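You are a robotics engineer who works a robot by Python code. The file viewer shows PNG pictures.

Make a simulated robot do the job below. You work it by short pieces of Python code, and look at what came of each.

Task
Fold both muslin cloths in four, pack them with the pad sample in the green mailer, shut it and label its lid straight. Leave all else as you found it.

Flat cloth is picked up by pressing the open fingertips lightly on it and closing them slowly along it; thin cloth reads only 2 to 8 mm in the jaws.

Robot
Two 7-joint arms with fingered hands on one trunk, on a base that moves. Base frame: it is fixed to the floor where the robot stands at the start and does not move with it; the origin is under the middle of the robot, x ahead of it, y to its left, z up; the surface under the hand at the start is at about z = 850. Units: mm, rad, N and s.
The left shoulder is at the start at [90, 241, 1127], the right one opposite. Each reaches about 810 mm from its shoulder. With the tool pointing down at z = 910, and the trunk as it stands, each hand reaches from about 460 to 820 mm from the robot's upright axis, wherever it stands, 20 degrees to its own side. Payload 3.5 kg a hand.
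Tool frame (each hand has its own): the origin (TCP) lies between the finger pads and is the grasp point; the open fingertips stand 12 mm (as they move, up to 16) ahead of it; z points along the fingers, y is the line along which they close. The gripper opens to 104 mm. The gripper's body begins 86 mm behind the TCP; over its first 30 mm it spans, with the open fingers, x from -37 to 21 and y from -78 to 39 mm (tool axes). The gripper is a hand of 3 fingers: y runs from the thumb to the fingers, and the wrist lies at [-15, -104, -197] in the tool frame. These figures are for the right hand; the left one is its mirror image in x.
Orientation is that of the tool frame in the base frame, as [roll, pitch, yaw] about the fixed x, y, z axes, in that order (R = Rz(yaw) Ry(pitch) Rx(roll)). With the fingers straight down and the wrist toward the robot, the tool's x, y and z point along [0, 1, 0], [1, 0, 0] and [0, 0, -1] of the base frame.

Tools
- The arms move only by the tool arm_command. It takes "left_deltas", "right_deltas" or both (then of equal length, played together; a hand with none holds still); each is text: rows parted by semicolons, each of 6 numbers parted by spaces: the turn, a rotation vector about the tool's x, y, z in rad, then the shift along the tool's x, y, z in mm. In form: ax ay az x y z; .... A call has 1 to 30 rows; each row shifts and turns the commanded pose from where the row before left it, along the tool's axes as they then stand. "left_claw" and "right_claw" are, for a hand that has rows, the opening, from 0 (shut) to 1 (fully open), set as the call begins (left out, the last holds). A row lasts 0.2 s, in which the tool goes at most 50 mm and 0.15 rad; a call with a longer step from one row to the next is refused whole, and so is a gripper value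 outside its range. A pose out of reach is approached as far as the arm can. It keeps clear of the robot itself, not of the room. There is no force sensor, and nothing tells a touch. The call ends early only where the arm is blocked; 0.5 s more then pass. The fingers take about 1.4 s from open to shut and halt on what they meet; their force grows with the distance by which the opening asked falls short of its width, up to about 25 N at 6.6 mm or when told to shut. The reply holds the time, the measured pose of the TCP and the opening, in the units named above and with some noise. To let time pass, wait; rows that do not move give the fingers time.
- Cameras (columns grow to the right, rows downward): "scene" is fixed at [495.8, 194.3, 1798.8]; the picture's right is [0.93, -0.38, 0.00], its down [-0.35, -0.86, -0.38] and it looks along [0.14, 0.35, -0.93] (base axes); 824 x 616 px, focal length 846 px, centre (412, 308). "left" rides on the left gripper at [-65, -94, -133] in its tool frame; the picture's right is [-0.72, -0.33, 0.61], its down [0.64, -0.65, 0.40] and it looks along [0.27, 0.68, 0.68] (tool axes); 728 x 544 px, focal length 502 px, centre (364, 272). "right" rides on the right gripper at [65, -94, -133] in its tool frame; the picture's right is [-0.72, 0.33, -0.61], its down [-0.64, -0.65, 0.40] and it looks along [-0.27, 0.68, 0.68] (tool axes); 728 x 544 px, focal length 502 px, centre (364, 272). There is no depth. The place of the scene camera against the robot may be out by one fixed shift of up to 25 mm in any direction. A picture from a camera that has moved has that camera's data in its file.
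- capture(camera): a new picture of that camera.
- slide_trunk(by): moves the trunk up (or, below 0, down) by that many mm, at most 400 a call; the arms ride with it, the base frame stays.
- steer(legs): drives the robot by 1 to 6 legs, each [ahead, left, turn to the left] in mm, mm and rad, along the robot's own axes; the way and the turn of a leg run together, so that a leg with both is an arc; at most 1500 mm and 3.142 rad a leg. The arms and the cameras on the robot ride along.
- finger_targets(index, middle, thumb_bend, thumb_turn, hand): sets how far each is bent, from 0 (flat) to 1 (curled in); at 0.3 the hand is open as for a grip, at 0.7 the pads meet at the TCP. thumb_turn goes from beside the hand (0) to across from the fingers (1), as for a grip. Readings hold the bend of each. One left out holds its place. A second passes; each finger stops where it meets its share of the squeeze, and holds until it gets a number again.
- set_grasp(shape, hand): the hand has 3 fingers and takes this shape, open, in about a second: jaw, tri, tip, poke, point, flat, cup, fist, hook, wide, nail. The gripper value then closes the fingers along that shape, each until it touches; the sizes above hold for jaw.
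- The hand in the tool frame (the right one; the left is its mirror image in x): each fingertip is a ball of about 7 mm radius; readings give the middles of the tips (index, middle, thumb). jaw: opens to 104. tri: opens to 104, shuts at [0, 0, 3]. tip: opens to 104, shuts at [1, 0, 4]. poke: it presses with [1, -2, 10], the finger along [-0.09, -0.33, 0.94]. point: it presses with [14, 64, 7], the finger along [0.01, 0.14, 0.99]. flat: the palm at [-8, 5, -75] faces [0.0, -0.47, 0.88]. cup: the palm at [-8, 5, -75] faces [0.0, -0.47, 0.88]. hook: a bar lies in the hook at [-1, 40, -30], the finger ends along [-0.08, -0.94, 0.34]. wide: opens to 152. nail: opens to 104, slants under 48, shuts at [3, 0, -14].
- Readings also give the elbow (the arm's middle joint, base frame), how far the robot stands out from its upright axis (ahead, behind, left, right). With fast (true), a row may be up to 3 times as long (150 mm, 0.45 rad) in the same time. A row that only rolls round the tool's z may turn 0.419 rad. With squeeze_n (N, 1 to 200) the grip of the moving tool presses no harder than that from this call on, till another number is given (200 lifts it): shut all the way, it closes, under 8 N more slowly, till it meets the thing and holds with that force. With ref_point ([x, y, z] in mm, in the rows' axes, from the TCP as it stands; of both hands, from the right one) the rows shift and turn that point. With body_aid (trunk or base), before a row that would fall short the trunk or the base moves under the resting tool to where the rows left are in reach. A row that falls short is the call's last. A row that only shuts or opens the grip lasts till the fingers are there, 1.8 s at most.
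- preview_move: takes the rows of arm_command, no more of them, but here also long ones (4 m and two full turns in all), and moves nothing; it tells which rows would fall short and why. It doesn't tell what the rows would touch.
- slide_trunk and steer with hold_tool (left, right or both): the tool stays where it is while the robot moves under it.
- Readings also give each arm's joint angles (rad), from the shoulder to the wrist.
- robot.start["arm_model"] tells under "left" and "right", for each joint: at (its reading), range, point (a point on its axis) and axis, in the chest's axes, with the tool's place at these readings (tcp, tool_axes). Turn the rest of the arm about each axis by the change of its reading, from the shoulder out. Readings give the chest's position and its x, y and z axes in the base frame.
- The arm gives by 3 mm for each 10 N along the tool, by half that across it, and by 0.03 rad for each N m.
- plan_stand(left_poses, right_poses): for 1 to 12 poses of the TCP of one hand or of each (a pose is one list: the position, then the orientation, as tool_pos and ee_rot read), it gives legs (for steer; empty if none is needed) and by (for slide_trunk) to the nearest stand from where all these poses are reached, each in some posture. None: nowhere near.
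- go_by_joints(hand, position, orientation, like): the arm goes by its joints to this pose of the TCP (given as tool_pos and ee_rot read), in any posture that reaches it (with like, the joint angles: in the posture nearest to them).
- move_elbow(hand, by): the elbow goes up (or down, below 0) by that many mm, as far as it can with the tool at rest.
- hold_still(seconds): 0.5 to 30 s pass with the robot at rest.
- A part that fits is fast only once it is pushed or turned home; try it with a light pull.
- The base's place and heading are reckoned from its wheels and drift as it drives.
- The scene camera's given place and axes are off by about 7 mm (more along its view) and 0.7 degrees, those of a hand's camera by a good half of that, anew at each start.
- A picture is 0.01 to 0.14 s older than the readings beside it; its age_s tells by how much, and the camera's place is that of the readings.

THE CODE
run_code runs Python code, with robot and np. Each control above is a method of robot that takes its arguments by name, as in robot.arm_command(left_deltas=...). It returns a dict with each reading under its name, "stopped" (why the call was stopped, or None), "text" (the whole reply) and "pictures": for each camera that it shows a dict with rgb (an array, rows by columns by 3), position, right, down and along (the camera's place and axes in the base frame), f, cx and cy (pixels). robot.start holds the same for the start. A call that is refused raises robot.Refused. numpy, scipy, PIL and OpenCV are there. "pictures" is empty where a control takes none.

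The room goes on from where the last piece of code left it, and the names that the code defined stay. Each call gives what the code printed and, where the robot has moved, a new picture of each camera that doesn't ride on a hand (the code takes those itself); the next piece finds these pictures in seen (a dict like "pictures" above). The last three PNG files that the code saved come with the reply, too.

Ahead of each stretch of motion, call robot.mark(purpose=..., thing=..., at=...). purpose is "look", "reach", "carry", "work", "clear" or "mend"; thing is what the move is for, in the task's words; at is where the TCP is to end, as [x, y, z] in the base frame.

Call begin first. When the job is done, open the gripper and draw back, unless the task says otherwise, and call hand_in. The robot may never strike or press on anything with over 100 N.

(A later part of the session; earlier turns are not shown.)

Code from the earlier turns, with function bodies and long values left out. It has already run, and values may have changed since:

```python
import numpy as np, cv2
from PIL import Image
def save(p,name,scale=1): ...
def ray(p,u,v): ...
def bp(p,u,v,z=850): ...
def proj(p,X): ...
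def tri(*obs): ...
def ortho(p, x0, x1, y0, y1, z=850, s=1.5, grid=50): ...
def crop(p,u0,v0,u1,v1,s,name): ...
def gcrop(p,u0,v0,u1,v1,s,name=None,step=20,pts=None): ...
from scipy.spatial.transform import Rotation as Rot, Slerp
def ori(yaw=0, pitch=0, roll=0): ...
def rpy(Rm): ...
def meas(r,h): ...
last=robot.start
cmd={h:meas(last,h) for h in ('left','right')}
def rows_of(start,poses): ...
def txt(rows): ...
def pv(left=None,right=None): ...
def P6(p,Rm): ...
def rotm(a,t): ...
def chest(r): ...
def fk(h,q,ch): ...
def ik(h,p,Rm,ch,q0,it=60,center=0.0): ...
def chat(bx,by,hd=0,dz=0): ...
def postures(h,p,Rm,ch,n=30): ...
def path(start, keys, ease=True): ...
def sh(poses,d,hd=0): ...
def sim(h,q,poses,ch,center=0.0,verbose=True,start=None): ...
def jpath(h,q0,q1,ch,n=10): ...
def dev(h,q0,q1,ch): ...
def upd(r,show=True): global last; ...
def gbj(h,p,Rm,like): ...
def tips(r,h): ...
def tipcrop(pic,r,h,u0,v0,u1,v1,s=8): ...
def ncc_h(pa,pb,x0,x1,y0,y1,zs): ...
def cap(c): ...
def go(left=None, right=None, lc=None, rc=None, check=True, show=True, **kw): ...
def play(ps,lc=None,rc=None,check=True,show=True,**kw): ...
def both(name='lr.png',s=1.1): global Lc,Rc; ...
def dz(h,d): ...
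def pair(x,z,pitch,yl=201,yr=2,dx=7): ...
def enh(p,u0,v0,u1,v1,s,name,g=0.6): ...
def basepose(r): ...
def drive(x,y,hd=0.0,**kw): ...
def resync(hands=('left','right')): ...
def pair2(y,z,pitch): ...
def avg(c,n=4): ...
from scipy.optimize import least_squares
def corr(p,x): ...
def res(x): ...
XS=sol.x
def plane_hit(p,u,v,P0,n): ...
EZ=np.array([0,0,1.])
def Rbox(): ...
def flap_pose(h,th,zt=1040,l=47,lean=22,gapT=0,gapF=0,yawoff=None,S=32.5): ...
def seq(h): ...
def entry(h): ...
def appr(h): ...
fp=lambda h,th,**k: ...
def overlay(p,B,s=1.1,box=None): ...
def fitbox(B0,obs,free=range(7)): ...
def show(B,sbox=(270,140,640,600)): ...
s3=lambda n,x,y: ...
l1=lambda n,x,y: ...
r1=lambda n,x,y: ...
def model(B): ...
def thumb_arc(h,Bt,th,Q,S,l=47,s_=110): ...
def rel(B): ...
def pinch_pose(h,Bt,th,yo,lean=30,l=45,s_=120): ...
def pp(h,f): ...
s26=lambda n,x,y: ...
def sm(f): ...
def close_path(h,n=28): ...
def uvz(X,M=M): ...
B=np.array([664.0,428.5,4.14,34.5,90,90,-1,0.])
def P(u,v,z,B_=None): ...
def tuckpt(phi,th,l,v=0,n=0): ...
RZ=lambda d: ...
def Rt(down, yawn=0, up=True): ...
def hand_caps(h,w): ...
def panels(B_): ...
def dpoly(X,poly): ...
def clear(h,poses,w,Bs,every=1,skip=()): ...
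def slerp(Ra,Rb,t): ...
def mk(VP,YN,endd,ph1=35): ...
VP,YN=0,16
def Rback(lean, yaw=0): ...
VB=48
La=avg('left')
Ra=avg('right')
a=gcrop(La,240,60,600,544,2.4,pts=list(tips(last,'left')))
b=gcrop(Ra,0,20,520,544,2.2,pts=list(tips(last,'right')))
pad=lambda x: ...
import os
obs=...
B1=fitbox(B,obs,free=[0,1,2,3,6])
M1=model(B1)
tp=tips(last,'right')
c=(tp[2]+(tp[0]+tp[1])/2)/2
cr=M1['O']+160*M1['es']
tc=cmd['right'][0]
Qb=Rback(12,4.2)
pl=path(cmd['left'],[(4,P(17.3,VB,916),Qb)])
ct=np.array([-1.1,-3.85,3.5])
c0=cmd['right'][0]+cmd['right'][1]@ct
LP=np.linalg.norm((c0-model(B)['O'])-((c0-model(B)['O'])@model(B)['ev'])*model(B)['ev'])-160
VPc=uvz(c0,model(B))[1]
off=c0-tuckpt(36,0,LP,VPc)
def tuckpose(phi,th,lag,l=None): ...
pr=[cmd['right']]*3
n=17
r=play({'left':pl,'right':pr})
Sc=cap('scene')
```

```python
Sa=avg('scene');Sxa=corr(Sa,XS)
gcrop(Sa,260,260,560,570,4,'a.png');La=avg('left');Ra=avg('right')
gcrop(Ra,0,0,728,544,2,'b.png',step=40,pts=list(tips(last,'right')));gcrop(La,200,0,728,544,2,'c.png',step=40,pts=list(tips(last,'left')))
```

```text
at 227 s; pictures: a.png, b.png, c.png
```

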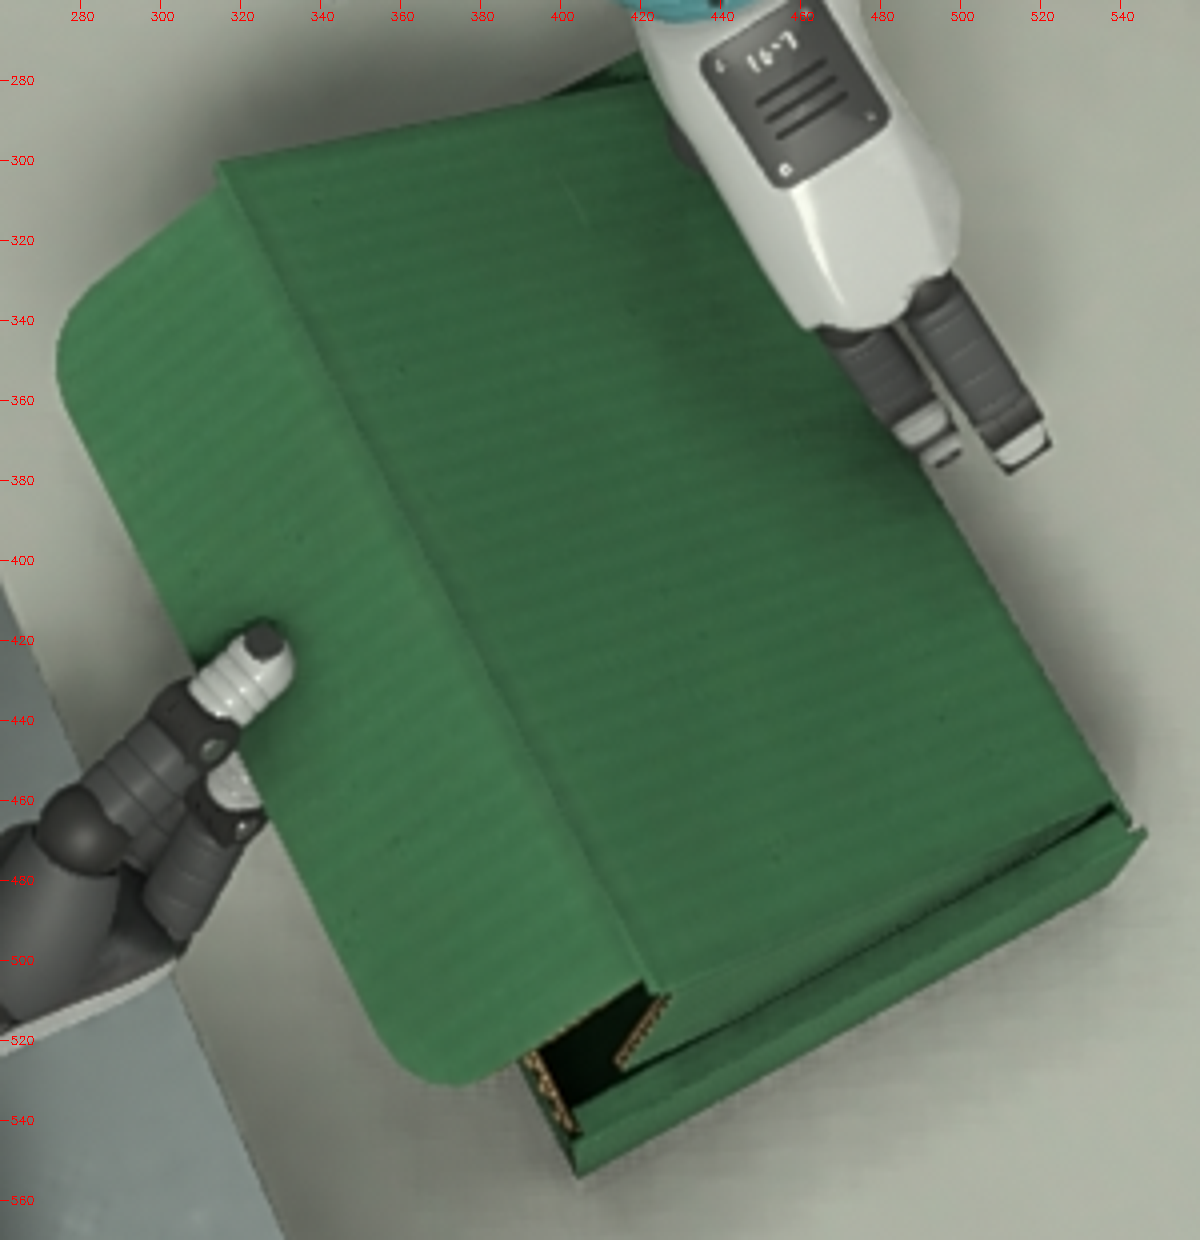

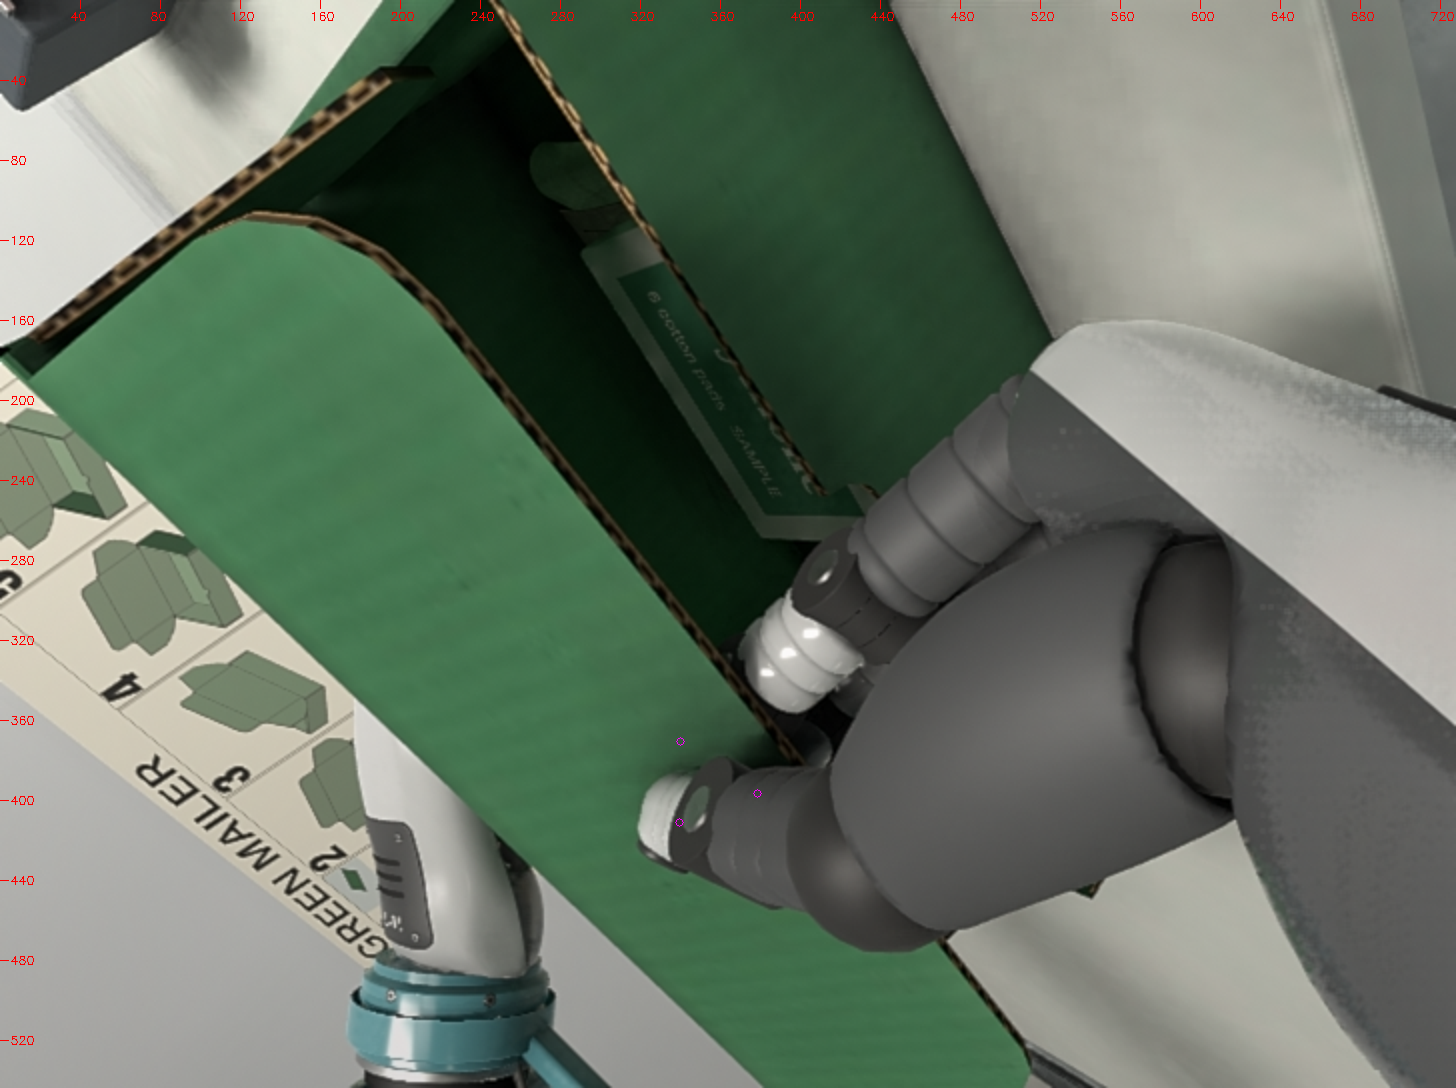

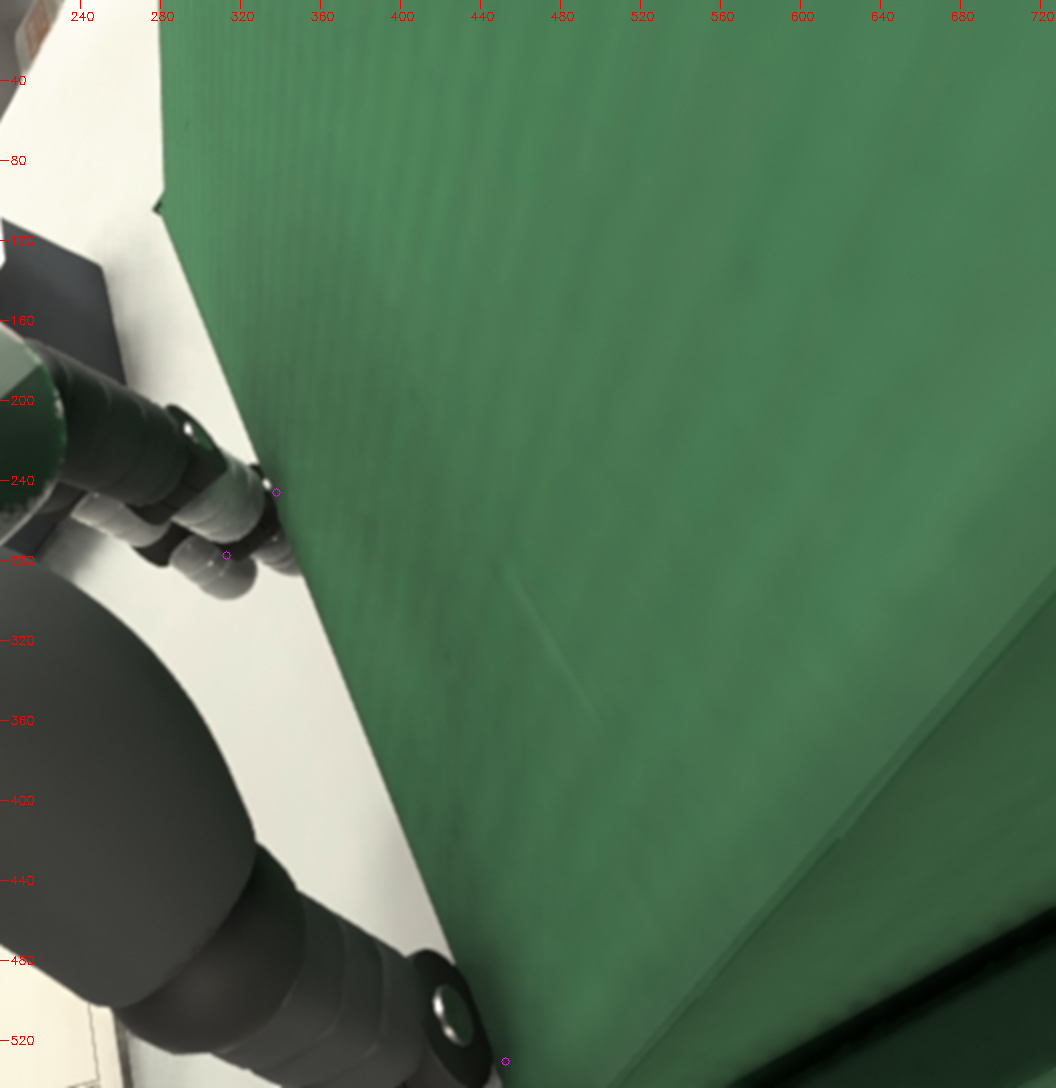

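```python
def model6(B):
    M=model(B[:8])
    if len(B)>8:
        piv=(M['FLb']+M['BLb'])/2;Z=Rot.from_rotvec(-M['eu']*np.radians(B[8])).as_matrix()
        for k in M: M[k]=Z@M[k] if k in ('eu','ev','es','en','dL','dR','dT') else piv+Z@(M[k]-piv)+EZ*B[9]
    return M
def fit6(B0,obs,free,verbose=True):
    free=list(free)
    def f(x):
        B=np.array(B0,float);B[free]=x;M=model6(B);out=[]
        for p,name,u,v in obs:
            d=ray(p,u,v)
            if isinstance(name,tuple):
                e=M[name[1]]-M[name[0]];n=np.cross(e,d);out.append(n@(M[name[0]]-p['position'])/np.linalg.norm(n))
            else: out+=list(np.cross(M[name]-p['position'],d))
        return np.r_[out,(x-np.array(B0,float)[free])*.02]
    s=least_squares(f,np.array(B0,float)[free]);B=np.array(B0,float);B[free]=s.x;print('B',B.round(1),'rms',np.sqrt(np.mean(s.fun**2)).round(2));return B
S=Sxa
obs=[(S,'BRt',546.5,468),(S,'BRb',537,482),(S,'FRb',404.5,554.5),(S,'lidL',314.5,300.5),(S,'lidR',424,508.5),(S,'hR',538,460),(S,'tipR',415.5,527),(S,('t2L','t2R'),280,368),(S,('t2L','t2R'),355,520),
 (La,('hL','hR'),284,107),(La,('hL','hR'),456,540),(La,'BRt',277,104),
 (Ra,('FLt','FRt'),253,5),(Ra,('FLt','FRt'),410,243),(Ra,('FLb','FRb'),447,3),(Ra,('FLb','FRb'),526,166),(Ra,'FLb',545,447),(Ra,('t2L','t2R'),230,168),(Ra,('t2L','t2R'),390,370),(Ra,('t2L','t2R'),505,515),(Ra,('t0L','t0R'),20,192),(Ra,('t0L','t0R'),380,540)]
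B0=np.r_[B,0,0]
B6=fit6(B0,obs,[0,1,2,3,6]);B6=fit6(B0,obs,[0,1,2,3,6,7]);B6=fit6(B0,obs,[0,1,2,3,6,7,8,9])
M6=model6(B6);print({k:M6[k].round(0) for k in ['FLb','FRb','BLb','BRb']})
r=robot.capture(camera='scene');print([ (k,r[k]) for k in r if 'tool_pos' in k or 'fingertips' in k])
```

```text
B [677.2 431.9   4.2  31.7  90.   90.   60.9   0.    0.    0. ] rms 10.74
B [677.3 431.9   4.2  31.8  90.   90.   61.1   0.2   0.    0. ] rms 10.62
B [669.7 438.    6.2  26.6  90.   90.   65.4  -3.6  -6.   33.1] rms 7.98
{'FLb': array([493., 547., 883.]), 'FRb': array([518., 295., 857.]), 'BLb': array([657., 564., 873.]), 'BRb': array([682., 313., 846.])}
[]
at 229 s; pictures: none, as the robot has not moved
```

```python
def resid(B_,obs):
    M=model6(B_)
    for p,name,u,v in obs:
        d=ray(p,u,v)
        if isinstance(name,tuple):
            e=M[name[1]]-M[name[0]];n=np.cross(e,d);x=n@(M[name[0]]-p['position'])/np.linalg.norm(n)
        else: x=np.linalg.norm(np.cross(M[name]-p['position'],d))
        print(p['name'],name,round(x,1),end=' | ')
    print()
Bs=fit6(B0,obs[:9],[0,1,2,3,6]);resid(Bs,obs)
Bs=fit6(B0,obs[:12],[0,1,2,3,6,7,8,9]);resid(Bs,obs)
Br=fit6(B0,obs[12:],[0,1,2,3,6]);resid(Br,obs)
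```

```text
B [675.6 430.4   5.6  31.6  90.   90.   63.3   0.    0.    0. ] rms 0.63
scene BRt 0.7 | scene BRb 1.5 | scene FRb 0.8 | scene lidL 0.9 | scene lidR 1.0 | scene hR 1.7 | scene tipR 1.7 | scene ('t2L', 't2R') -0.1 | scene ('t2L', 't2R') 0.2 | left ('hL', 'hR') 2.7 | left ('hL', 'hR') 2.2 | left BRt 1.0 | right ('FLt', 'FRt') 1.9 | right ('FLt', 'FRt') 1.2 | right ('FLb', 'FRb') 2.7 | right ('FLb', 'FRb') 2.0 | right FLb 72.7 | right ('t2L', 't2R') -1.9 | right ('t2L', 't2R') -2.6 | right ('t2L', 't2R') -3.4 | right ('t0L', 't0R') -1.7 | right ('t0L', 't0R') -3.7 | 
B [677.  430.4   5.6  33.6  90.   90.   63.7   1.5   0.3  -6.9] rms 0.55
scene BRt 1.6 | scene BRb 0.5 | scene FRb 0.6 | scene lidL 0.9 | scene lidR 0.5 | scene hR 0.8 | scene tipR 1.8 | scene ('t2L', 't2R') -0.2 | scene ('t2L', 't2R') 0.2 | left ('hL', 'hR') 1.3 | left ('hL', 'hR') 0.1 | left BRt 0.9 | right ('FLt', 'FRt') -3.4 | right ('FLt', 'FRt') -4.5 | right ('FLb', 'FRb') -0.4 | right ('FLb', 'FRb') -1.3 | right FLb 79.1 | right ('t2L', 't2R') -2.3 | right ('t2L', 't2R') -3.4 | right ('t2L', 't2R') -4.6 | right ('t0L', 't0R') -2.1 | right ('t0L', 't0R') -5.1 | 
B [722.5 564.2 -12.2  31.4  90.   90.   65.2   0.    0.    0. ] rms 6.79
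scene BRt 134.5 | scene BRb 135.1 | scene FRb 186.2 | scene lidL 178.0 | scene lidR 175.6 | scene hR 134.7 | scene tipR 181.1 | scene ('t2L', 't2R') 34.3 | scene ('t2L', 't2R') -17.6 | left ('hL', 'hR') -7.9 | left ('hL', 'hR') 41.1 | left BRt 75.9 | right ('FLt', 'FRt') -10.0 | right ('FLt', 'FRt') 5.8 | right ('FLb', 'FRb') -6.0 | right ('FLb', 'FRb') 12.8 | right FLb 11.2 | right ('t2L', 't2R') -9.4 | right ('t2L', 't2R') -0.8 | right ('t2L', 't2R') 14.7 | right ('t0L', 't0R') -3.1 | right ('t0L', 't0R') -2.3 |
at 229 s; pictures: none, as the robot has not moved
```

```python
obs[16]=(Ra,'FLt',545,447)
B6=fit6(B0,obs,[0,1,2,3,6]);B=B6[:8].copy()
M1=model(B);tp=tips(last,'right');c=(tp[2]+(tp[0]+tp[1])/2)/2
cr=M1['O']+160*M1['es'];print('pinch l',(c-cr)@M1['dT'],'n',np.cross(M1['dT'],c-cr)@M1['ev'],'v',(c-cr)@M1['ev'],[uvz(t,M1) for t in tp])
print([uvz(t,M1) for t in tips(last,'left')])
Qm=meas(last,'right')[1];print('hand down angle',np.degrees(np.arctan2(Qm[:,1]@M1['eu'],-Qm[2,1])))
for dn in (-30,-34,-38,-42):
    Q=Rt(dn,YN-1);p=tuckpt(41,41-dn+5,55,-3)-Q@np.array([-1.1,-7,2.7])-3*M1['eu']
    print(dn,p.round(),robot.preview_move(right_deltas=txt(rows_of(cmd['right'],[(p,Q)])))['text'].split('\n')[0])
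```

```text
B [673.7 430.8   6.   32.8  90.   90.   64.3   0.    0.    0. ] rms 0.98
pinch l 51.5673271867213 n 3.311213366034899 v 6.934667131158588 [array([-175.8,   -0.3,  982.9]), array([-179.4,   16.7,  979.5]), array([-182.8,    5.6,  993.6])]
[array([  6.2, -13.6, 915.9]), array([ 24.8, -12. , 916.8]), array([  6.2, 103. , 916.5])]
hand down angle 24.981216968218412
-30 [508. 409. 991.] every row is in reach
-34 [511. 409. 988.] every row is in reach
-38 [514. 409. 986.] every row is in reach
-42 [517. 410. 983.] every row is in reach
at 231 s; pictures: scene
```

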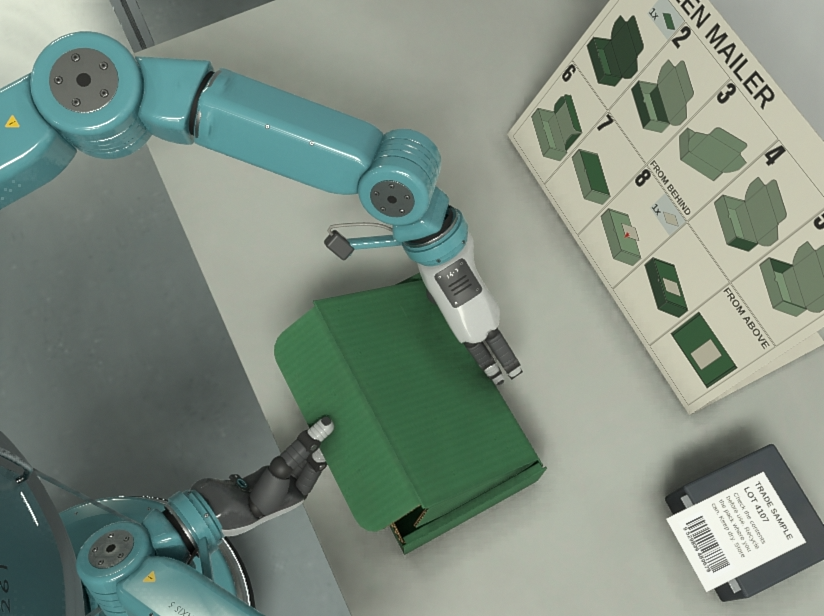

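```python
M1=model(B);ev=M1['ev']
def rotabout(pose,pt,deg):
    Z=Rot.from_rotvec(ev*np.radians(deg)).as_matrix();return (pt+Z@(pose[0]-pt),Z@pose[1])
# +deg about ev lifts the front (x<hinge) up
pm=(np.array(last['right_tool_pos']),cmd['right'][1]);cr=M1['O']+160*M1['es']
st1=[];B1s=[]
n=6
for k in range(1,n+1):
    f=sm(k/n);q_=(cmd['right'][0]+(pm[0]-cmd['right'][0])*f,pm[1])
    q_=rotabout(q_,q_[0],-1.5*f);q_=rotabout(q_,cr,-16*f);q_=rotabout(q_,M1['O'],9*f)
    st1.append((q_[0]-1.0*f*M1['eu'],q_[1]));b=B.copy();b[3]+=9*f;b[6]+=16*f;b[0]-=f;B1s.append(b)
clear('right',st1,1,B1s,skip=('tuck',));print(st1[-1][1][:,2],B1s[-1])
pv(right=st1);
```

```text
0 [-174.9    4.1  980. ] [(17, 'front', 'idx'), (39, 'lid', 'th'), (49, 'table', 'body')]
1 [-172.4    4.3  983.1] [(15, 'front', 'idx'), (40, 'lid', 'th'), (49, 'table', 'body')]
2 [-168.9    4.5  987.1] [(12, 'front', 'idx'), (40, 'lid', 'th'), (49, 'table', 'body')]
3 [-165.2    4.7  990.9] [(9, 'front', 'idx'), (41, 'lid', 'th'), (50, 'table', 'body')]
4 [-162.2    4.9  993.8] [(9, 'front', 'idx'), (42, 'lid', 'th'), (50, 'table', 'body')]
5 [-160.9    4.9  994.9] [(8, 'front', 'mid'), (42, 'lid', 'th'), (51, 'table', 'body')]
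[0.78 0.33 0.53] [672.75 430.83   5.96  41.76  90.    90.    80.35   0.  ]
every row is in reach
right fingertips at the last pose, as now bent (base frame): [[518.0, 414.0, 998.0], [512.0, 430.0, 994.0], [509.0, 419.0, 1008.0]]
at 233 s; pictures: scene
```

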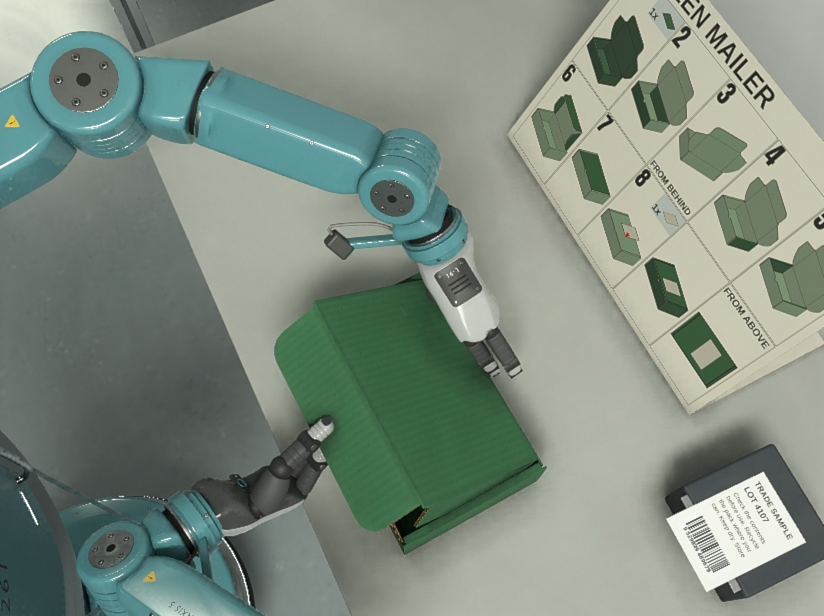

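```python
robot.mark(purpose='work',thing='tuck flap of the mailer lid: bend it further',at=[round(float(x)) for x in st1[-1][0]])
r=play({'right':st1})
B=B1s[-1].copy()
both('lr.png');Sc=cap('scene'); Sx=corr(Sc,XS);show(B,sbox=(200,200,580,600));print(r['right_fingertips'],r['left_fingertips'])
```

```text
t 235.1 stopped None base [23.6, 429.0, 0.003] chest [92.5, 426.9, 1137.0]
left [678.7 478.3 917.6] err [0.4 0.6 1.6] rot err [-0.  -0.   0.1] w 89.9 q [ 1.88  0.3  -1.89  1.03  2.21 -0.8  -0.99] elb [409.8, 733.1, 1158.9]
right [511.5 418.8 997.1] err [-1.7 -0.2  2.2] rot err [ 0.4 -0.3  0. ] w 0.0 q [ 1.7   0.25 -2.16  2.27 -0.29 -1.79 -1.28] elb [409.2, 136.4, 1095.0]
[[6.0, 0.8, 4.1], [-9.3, 2.3, 1.8], [1.6, -11.9, 2.8]] [[-6.3, 49.4, 4.9], [10.6, 59.7, 4.2], [-2.3, -54.3, 1.8]]
at 236 s; pictures: scene, lr.png, a.png
```

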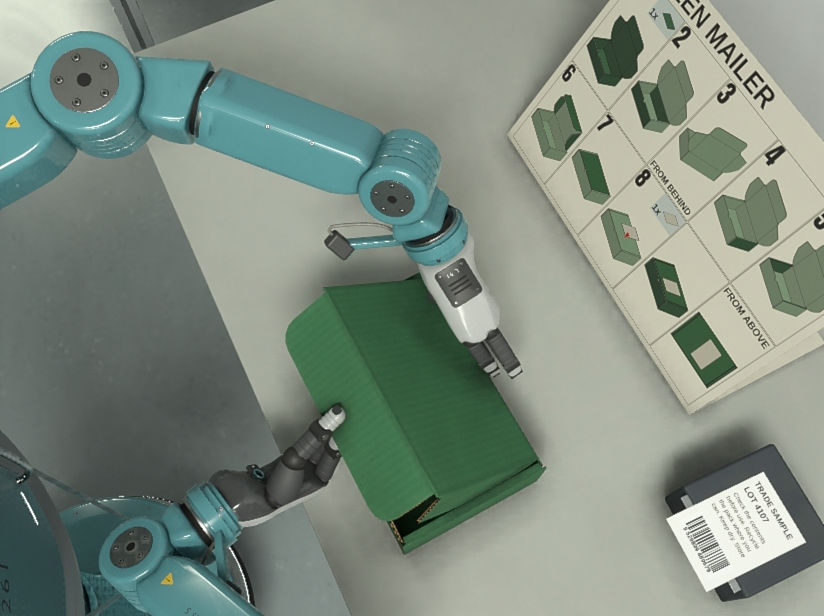

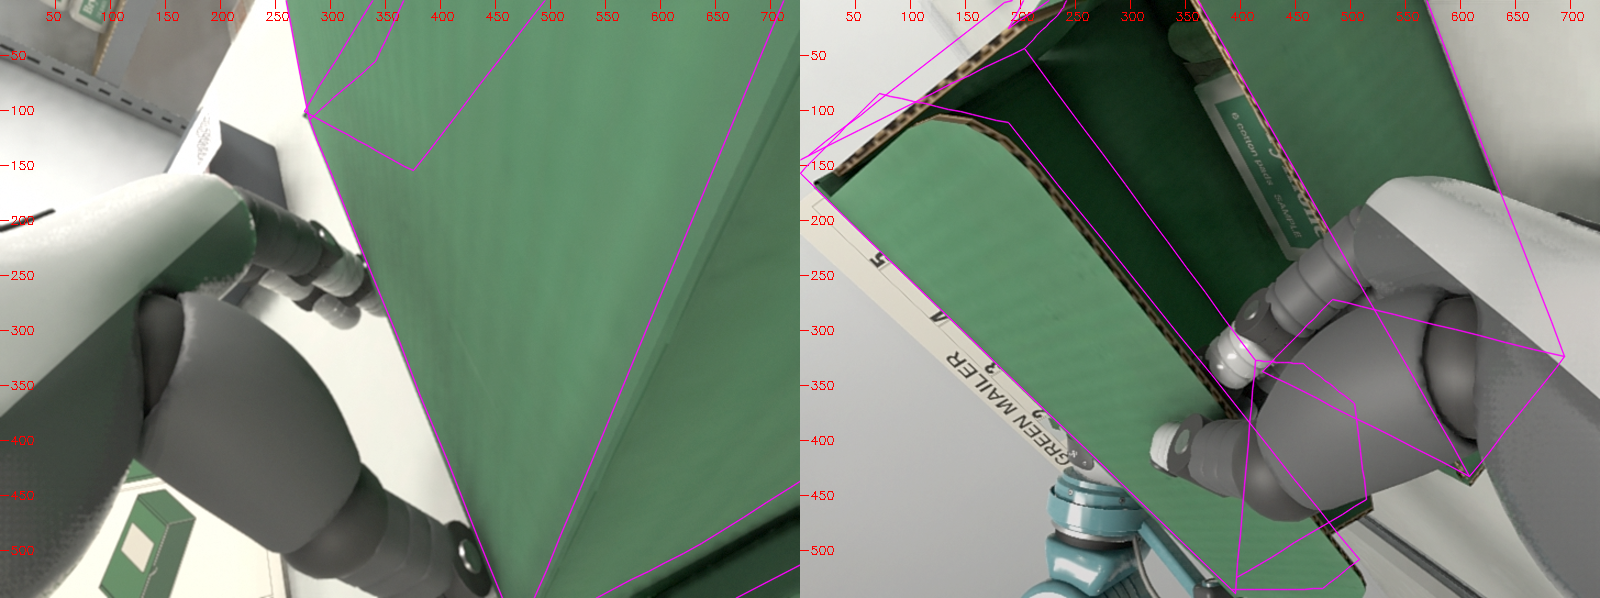

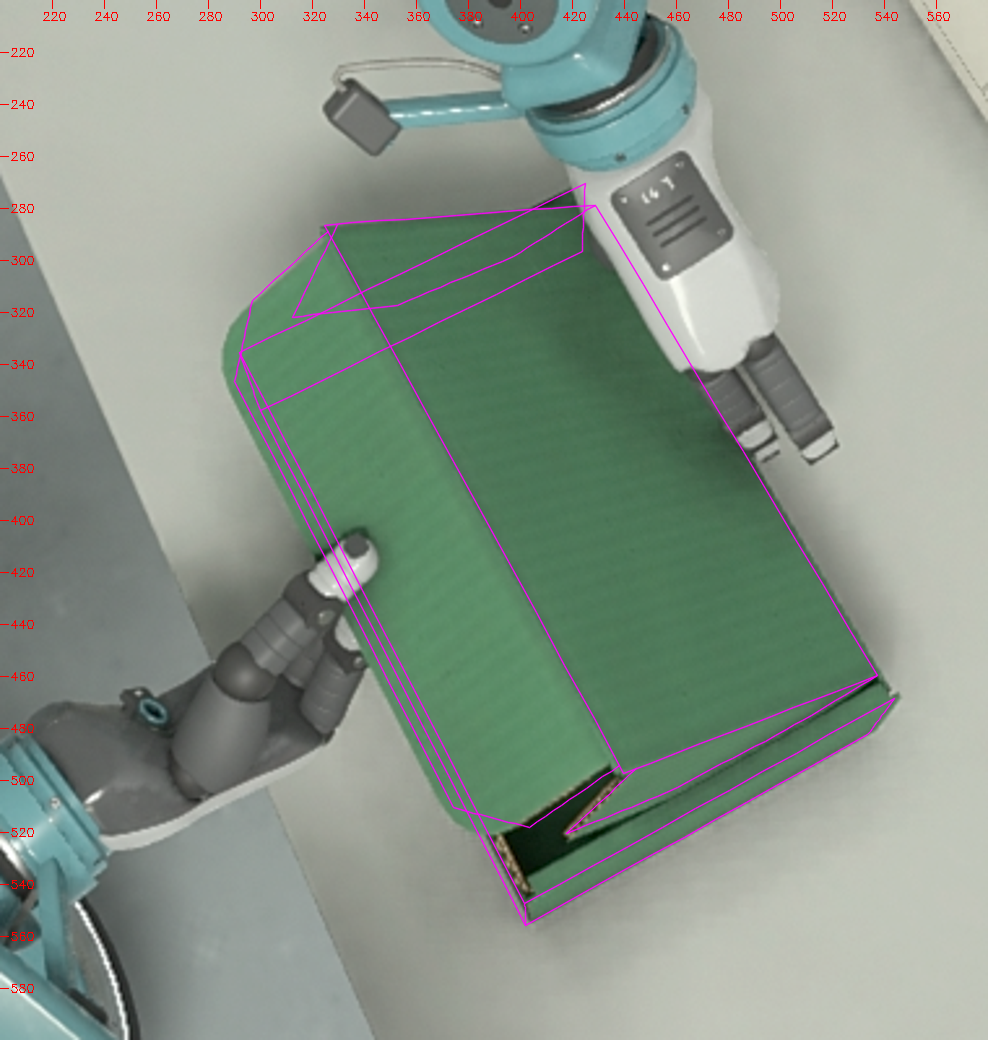

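```python
B[0]=673.7;B[3]=42;B[6]=76;M1=model(B)
tp=tips(last,'right');cr=M1['O']+160*M1['es'];print([uvz(t,M1) for t in tp],'l',(tp[2]-cr)@M1['dT'],'n',np.cross(M1['dT'],tp[2]-cr)@M1['ev'])
def thumb_t(w): return np.array([0,-(8+w/2),2.7])
def tpose(phi,th,l,d,w,yn,v=2,n=9.0):
    Q=Rt(d,yn);return tuckpt(phi,th,l,v,n)-Q@thumb_t(w),Q
from scipy.interpolate import PchipInterpolator as PC
def seq(keys,ease_end=True):
    K=np.array(keys,float);t=K[:,0];n=int(t[-1])
    tt=np.r_[t[0]-1,t,t[-1]+1];KK=np.vstack([K[0],K,K[-1]])
    return PC(tt,KK[:,1:])(np.arange(1,n+1))
def Bof(phi,th): b=B.copy();b[3]=phi;b[6]=th;return b
pA=path(cmd['right'],[(5,*tpose(42,68,49,-6,12,15,v=4))])
clear('right',pA,12,[Bof(42,76-8*sm(k/5)) for k in range(1,6)],skip=())
KB=seq([(0,42,68,49,-6,15),(5,42,69,45,18,13),(8,41,85,42,22,12),(12,36,104,39,20,12),(15,32,112,38,16,12)])
wB=[min(40,12+74*.2*(i+1)+10) for i in range(len(KB))]
pB=[tpose(k[0],k[1],k[2],k[3],min(40,12+28*(i+1)/2),k[4]) for i,k in enumerate(KB)]
clear('right',pB,wB,[Bof(k[0],k[1]) for k in KB],skip=('tuck',))
def fing_tuck(ps_,ws_,Bs_):
    for (p,Q),w,b in zip(ps_,ws_,Bs_):
        hc=[c for c in hand_caps('right',w) if c[0] in('idx','mid')];X=np.array([c[1] for c in hc])@Q.T+p;print(round((dpoly(X,panels(b)['tuck'])-np.array([c[2] for c in hc])-1.5).min()),end=' ')
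fing_tuck(pB,wB,[Bof(k[0],k[1]) for k in KB])
pv(right=pA+pB);
```

```text
[array([-157.6,    0.1,  999.5]), array([-161.7,   14.3,  994.8]), array([-166.6,    4.1, 1008.7])] l 52.60735649165042 n 7.330507656452035
0 [-161.9    4.7  996.2] [(-2, 'tuck', 'th'), (11, 'front', 'idx'), (43, 'lid', 'th')]
1 [-163.6    4.3  998.5] [(-2, 'tuck', 'th'), (19, 'front', 'idx'), (42, 'lid', 'th')]
2 [-165.5    3.9 1001.1] [(-1, 'tuck', 'th'), (29, 'front', 'idx'), (41, 'lid', 'th')]
3 [-167.2    3.5 1003.3] [(-1, 'tuck', 'th'), (37, 'front', 'idx'), (40, 'lid', 'th')]
4 [-168.     3.3 1004.5] [(-1, 'tuck', 'th'), (40, 'lid', 'th'), (41, 'front', 'idx')]
0 [-167.8    1.3  997.6] [(29, 'front', 'idx'), (39, 'lid', 'th'), (90, 'table', 'mid')]
1 [-169.3    1.3  991.1] [(26, 'front', 'idx'), (39, 'lid', 'th'), (87, 'table', 'idx')]
2 [-171.6    1.3  991.9] [(30, 'front', 'idx'), (38, 'lid', 'th'), (93, 'table', 'idx')]
3 [-173.5    1.4  993. ] [(33, 'front', 'idx'), (37, 'lid', 'th'), (99, 'table', 'idx')]
4 [-174.2    1.4  993.8] [(35, 'front', 'idx'), (36, 'lid', 'th'), (102, 'flapL', 'mid')]
5 [-173.7    1.4  991.9] [(33, 'front', 'idx'), (35, 'lid', 'th'), (102, 'flapL', 'mid')]
6 [-172.2    1.4  987.1] [(29, 'front', 'idx'), (34, 'lid', 'th'), (98, 'table', 'idx')]
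7 [-170.2    1.4  982.3] [(24, 'front', 'idx'), (34, 'lid', 'th'), (93, 'table', 'idx')]
8 [-168.5    1.4  977.5] [(18, 'front', 'idx'), (33, 'lid', 'th'), (88, 'table', 'idx')]
9 [-167.     1.4  971.7] [(12, 'front', 'idx'), (32, 'lid', 'th'), (82, 'table', 'idx')]
10 [-165.6    1.4  965.9] [(6, 'front', 'idx'), (31, 'lid', 'th'), (76, 'table', 'idx')]
11 [-164.5    1.4  960.8] [(1, 'front', 'idx'), (29, 'lid', 'th'), (71, 'table', 'idx')]
12 [-163.2    1.4  955.4] [(-4, 'front', 'idx'), (28, 'lid', 'th'), (65, 'table', 'idx')]
13 [-162.     1.4  950.1] [(-8, 'front', 'idx'), (27, 'lid', 'th'), (59, 'table', 'idx')]
14 [-161.4    1.4  947.7] [(-9, 'front', 'idx'), (27, 'lid', 'th'), (56, 'table', 'idx')]
24 30 28 25 24 21 19 17 16 15 15 15 16 17 17 every row is in reach
right fingertips at the last pose, as now bent (base frame): [[518.0, 411.0, 947.0], [512.0, 427.0, 947.0], [519.0, 417.0, 960.0]]
at 238 s; pictures: scene
```

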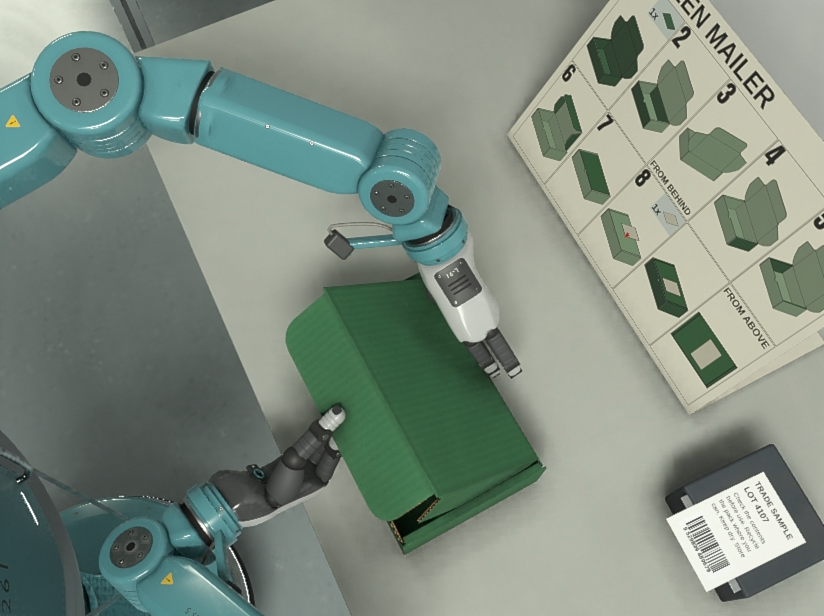

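```python
WC=46
def fing_t(w): return np.array([-2.5,7+w/2,3.7])
def cpose(phi,th,l,d,w=WC,yn=0,v=8,n=9.0):
    Q=Rt(d,yn);return tuckpt(phi,th,l,v,n)-Q@fing_t(w),Q
p0,Q0=cmd['right']
keysR=[(2,p0+[-4,0,6],Rt(-26,14.5)),(6,P(-186,2,1004),Rt(-3,13)),(10,P(-210,0,1030),Rt(24,9)),(14,P(-190,3,1072),Rt(48,4)),(18,*cpose(43,60,50,62,n=34))]
pr=path(cmd['right'],keysR);ws=[min(WC,74*(.2*(i+1)+.26)) for i in range(len(pr))]
Bs=[Bof(42,max(61,76-6*(i+1))) for i in range(len(pr))]
clear('right',pr,ws,Bs)
rw=np.array(rows_of(cmd['right'],pr));print(np.linalg.norm(rw[:,:3],axis=1).max())
KC=seq([(0,43,60,50,62,34),(4,42,63,50,62,9),(9,39,90,46,58,9),(14,31,111,44,55,9),(18,20,106,43,55,9)])
pC=[cpose(k[0],k[1],k[2],k[3],n=k[4]) for k in KC]
clear('right',pC,WC,[Bof(k[0],k[1]) for k in KC],every=2)
sim('right',last['right_joint angles'],[pr[i] for i in (5,9,13,17)]+[pC[i] for i in (3,8,13,17)],chest(last),center=.05)
pv(right=pr+[pC[i] for i in (3,6,8,11,13,17)]);
```

```text
0 [-162.3    5.1  997.8] [(6, 'tuck', 'th'), (8, 'front', 'idx'), (46, 'lid', 'th')]
1 [-164.9    5.3 1000.9] [(10, 'tuck', 'th'), (14, 'front', 'idx'), (48, 'lid', 'th')]
2 [-168.7    5.1 1001.8] [(9, 'tuck', 'th'), (21, 'front', 'idx'), (49, 'lid', 'th')]
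3 [-174.     4.1 1002.4] [(11, 'tuck', 'th'), (27, 'front', 'idx'), (51, 'lid', 'th')]
4 [-180.1    2.9 1003. ] [(13, 'tuck', 'th'), (34, 'front', 'idx'), (54, 'lid', 'th')]
5 [-186.    2. 1004.] [(15, 'tuck', 'th'), (41, 'front', 'idx'), (57, 'lid', 'th')]
6 [-192.9    1.3 1007.3] [(19, 'tuck', 'th'), (49, 'front', 'idx'), (60, 'lid', 'th')]
7 [-200.8    0.7 1013.7] [(22, 'tuck', 'idx'), (60, 'front', 'idx'), (65, 'lid', 'th')]
8 [-207.3    0.2 1021.7] [(23, 'tuck', 'idx'), (69, 'lid', 'th'), (73, 'front', 'idx')]
9 [-210.   -0. 1030.] [(25, 'tuck', 'idx'), (71, 'lid', 'th'), (84, 'front', 'idx')]
10 [-208.1    0.3 1041.1] [(26, 'tuck', 'idx'), (70, 'lid', 'th'), (95, 'front', 'idx')]
11 [-203.3    1.1 1055. ] [(29, 'tuck', 'idx'), (69, 'lid', 'th'), (108, 'front', 'idx')]
12 [-196.9    2.1 1066.9] [(35, 'tuck', 'idx'), (69, 'lid', 'th'), (118, 'front', 'idx')]
13 [-190.    3. 1072.] [(38, 'tuck', 'idx'), (65, 'lid', 'th'), (123, 'front', 'idx')]
14 [-180.4    3.8 1071.6] [(35, 'tuck', 'idx'), (57, 'lid', 'th'), (122, 'front', 'idx')]
15 [-167.7    4.6 1070.7] [(33, 'tuck', 'idx'), (48, 'lid', 'th'), (119, 'flapL', 'th')]
16 [-156.1    5.2 1069.9] [(29, 'tuck', 'mid'), (42, 'lid', 'th'), (113, 'flapL', 'mid')]
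17 [-150.     5.5 1069.4] [(28, 'tuck', 'mid'), (40, 'lid', 'th'), (110, 'flapL', 'mid')]
0.12363770145048777
0 [-149.1    5.5 1065.1] [(21, 'tuck', 'mid'), (34, 'lid', 'th'), (109, 'flapL', 'mid')]
2 [-144.9    5.5 1045.7] [(4, 'tuck', 'mid'), (16, 'lid', 'th'), (94, 'front', 'mid')]
4 [-144.     5.5 1036.5] [(0, 'tuck', 'mid'), (9, 'lid', 'th'), (85, 'front', 'mid')]
6 [-141.     5.5 1025.5] [(0, 'tuck', 'mid'), (4, 'lid', 'th'), (73, 'front', 'mid')]
8 [-136.8    5.5 1014.6] [(0, 'tuck', 'mid'), (3, 'lid', 'th'), (61, 'front', 'mid')]
10 [-133.3    5.5 1003.2] [(0, 'tuck', 'mid'), (2, 'lid', 'th'), (50, 'front', 'mid')]
12 [-130.7    5.5  991.3] [(0, 'tuck', 'mid'), (3, 'lid', 'th'), (38, 'front', 'mid')]
14 [-133.6    5.5  978.7] [(0, 'tuck', 'mid'), (1, 'lid', 'th'), (25, 'front', 'mid')]
16 [-139.     5.5  961.2] [(-2, 'lid', 'th'), (0, 'tuck', 'mid'), (7, 'front', 'mid')]
17 [-139.9    5.5  957.7] [(-3, 'lid', 'th'), (0, 'tuck', 'mid'), (3, 'front', 'mid')]
   [ 488.  413. 1004.] [ 1.65  0.36 -1.64  2.44  0.46 -1.73 -1.49] e=0.000 elbow [ 402.  106. 1100.] wrist [ 292.  363. 1098.]
   [ 465.  409. 1030.] [ 1.97  0.36 -1.47  2.26  1.32 -1.57 -1.46] e=0.000 elbow [ 398.  108. 1197.] wrist [ 330.  379. 1206.]
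   [ 484.  414. 1072.] [ 2.13  0.26 -1.47  1.74  1.88 -1.63 -1.77] e=0.000 elbow [ 390.  136. 1243.] wrist [ 430.  410. 1289.]
   [ 524.  421. 1069.] [ 2.12  0.08 -1.54  1.24  2.03 -1.8  -2.02] e=0.000 elbow [ 396.  192. 1239.] wrist [ 522.  436. 1293.]
   [ 530.  421. 1040.] [ 2.07  0.08 -1.58  1.26  2.   -1.75 -2.03] e=0.000 elbow [ 401.  190. 1225.] wrist [ 528.  436. 1263.]
   [ 537.  422. 1015.] [ 2.04  0.11 -1.61  1.35  1.92 -1.66 -2.  ] e=0.000 elbow [ 404.  182. 1215.] wrist [ 520.  435. 1237.]
   [543. 423. 986.] [ 1.99  0.13 -1.64  1.42  1.84 -1.58 -1.96] e=0.000 elbow [ 407.  176. 1201.] wrist [ 514.  435. 1207.]
   [534. 422. 958.] [ 1.94  0.15 -1.66  1.48  1.79 -1.54 -1.92] e=0.000 elbow [ 410.  171. 1186.] wrist [ 505.  434. 1179.]
every row is in reach
right fingertips at the last pose, as now bent (base frame): [[536.0, 416.0, 955.0], [533.0, 433.0, 955.0], [545.0, 423.0, 963.0]]
at 240 s; pictures: scene
```

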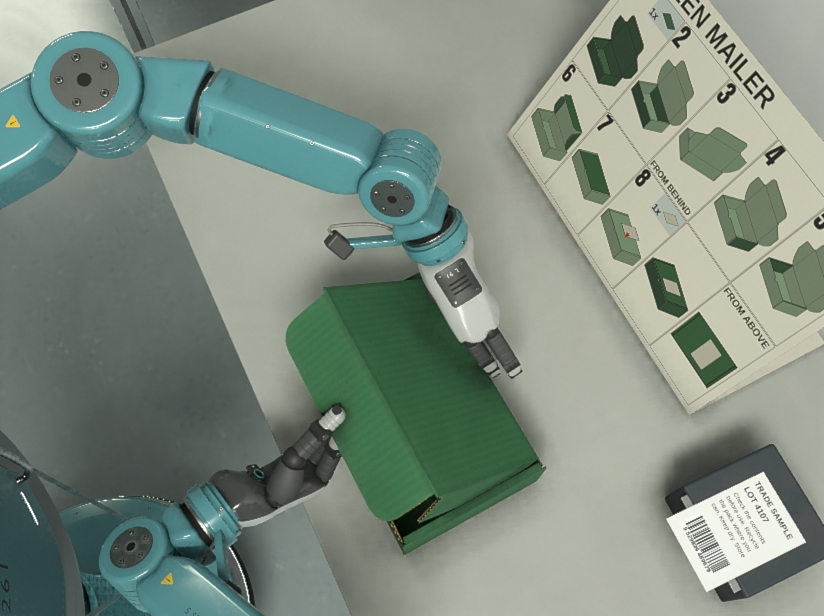

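```python
robot.mark(purpose='reach',thing='tuck flap and lid of the mailer, from outside',at=[round(float(x)) for x in pr[-1][0]])
r=play({'right':pr},rc=.445,squeeze_n=20)
B[6]=60;B[3]=43
both('lr.png');Sc=cap('scene'); Sx=corr(Sc,XS);show(B,sbox=(200,200,580,600));print(r['right_fingertips'],r['left_fingertips'])
```

```text
t 244.5 stopped None base [23.5, 429.0, 0.003] chest [93.9, 428.6, 1135.6]
left [676.9 476.3 916.3] err [-1.4 -1.4  0.3] rot err [ 0.   0.  -0.1] w 96.8 q [ 1.88  0.3  -1.9   1.04  2.21 -0.8  -0.99] elb [405.0, 733.4, 1158.7]
right [ 523.4  420.8 1069.8] err [-0.5  0.1  0.4] rot err [ 0.2  0.1 -0.2] w 46.6 q [ 2.11  0.09 -1.52  1.25  2.02 -1.82 -2.01] elb [397.3, 191.6, 1234.5]
[[5.4, 30.2, 4.5], [-10.6, 30.2, 3.4], [0.4, -31.2, 3.4]] [[-6.8, 57.9, 2.4], [10.6, 59.7, 4.2], [-0.9, -59.6, 2.0]]
at 246 s; pictures: scene, lr.png, a.png
```

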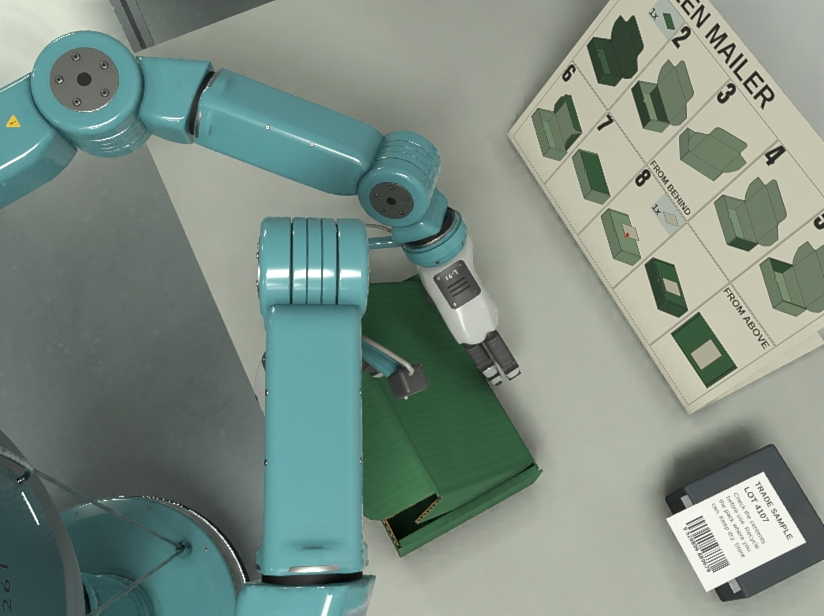

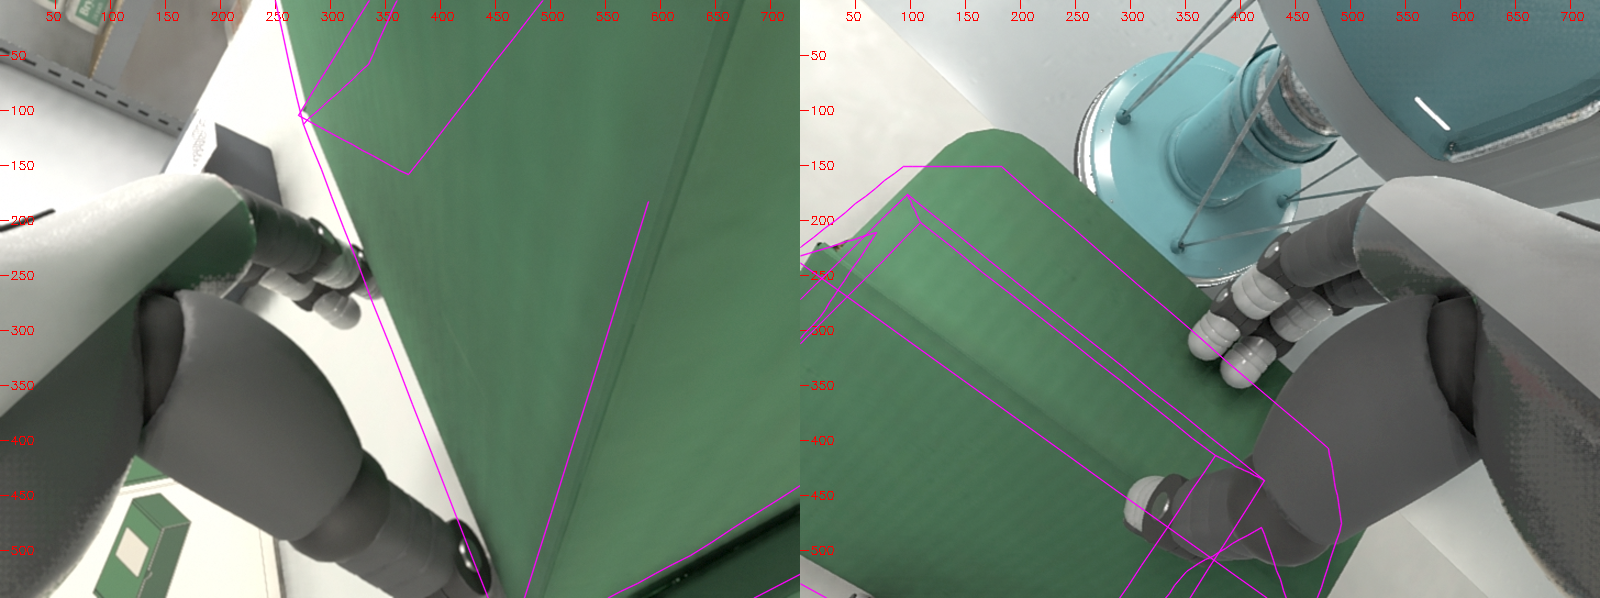

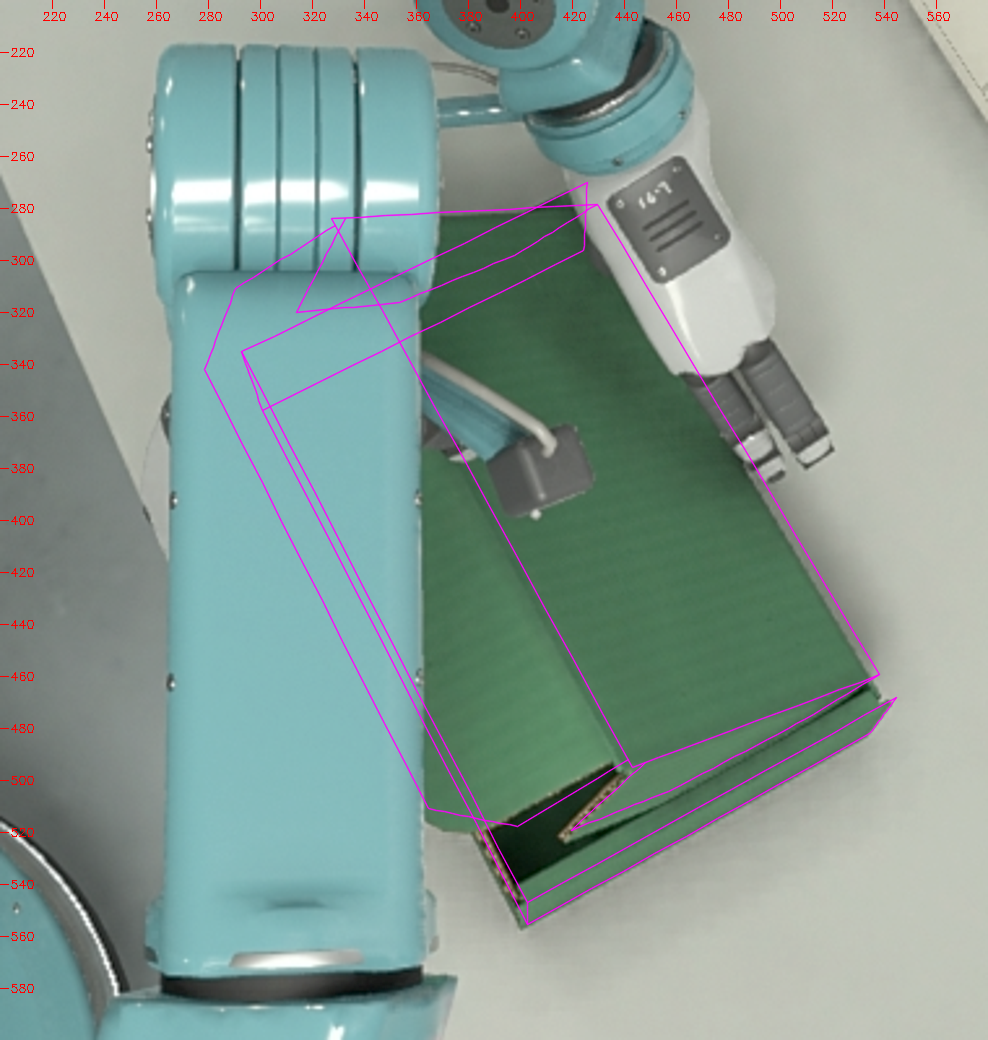

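```python
Sa=avg('scene');S=corr(Sa,XS);La=avg('left');Ra=avg('right')
gcrop(Sa,350,420,560,570,5,'a.png');gcrop(Ra,0,60,560,544,2,'b.png',step=40,pts=list(tips(last,'right')))
```

```text
at 253 s; pictures: a.png, b.png
```

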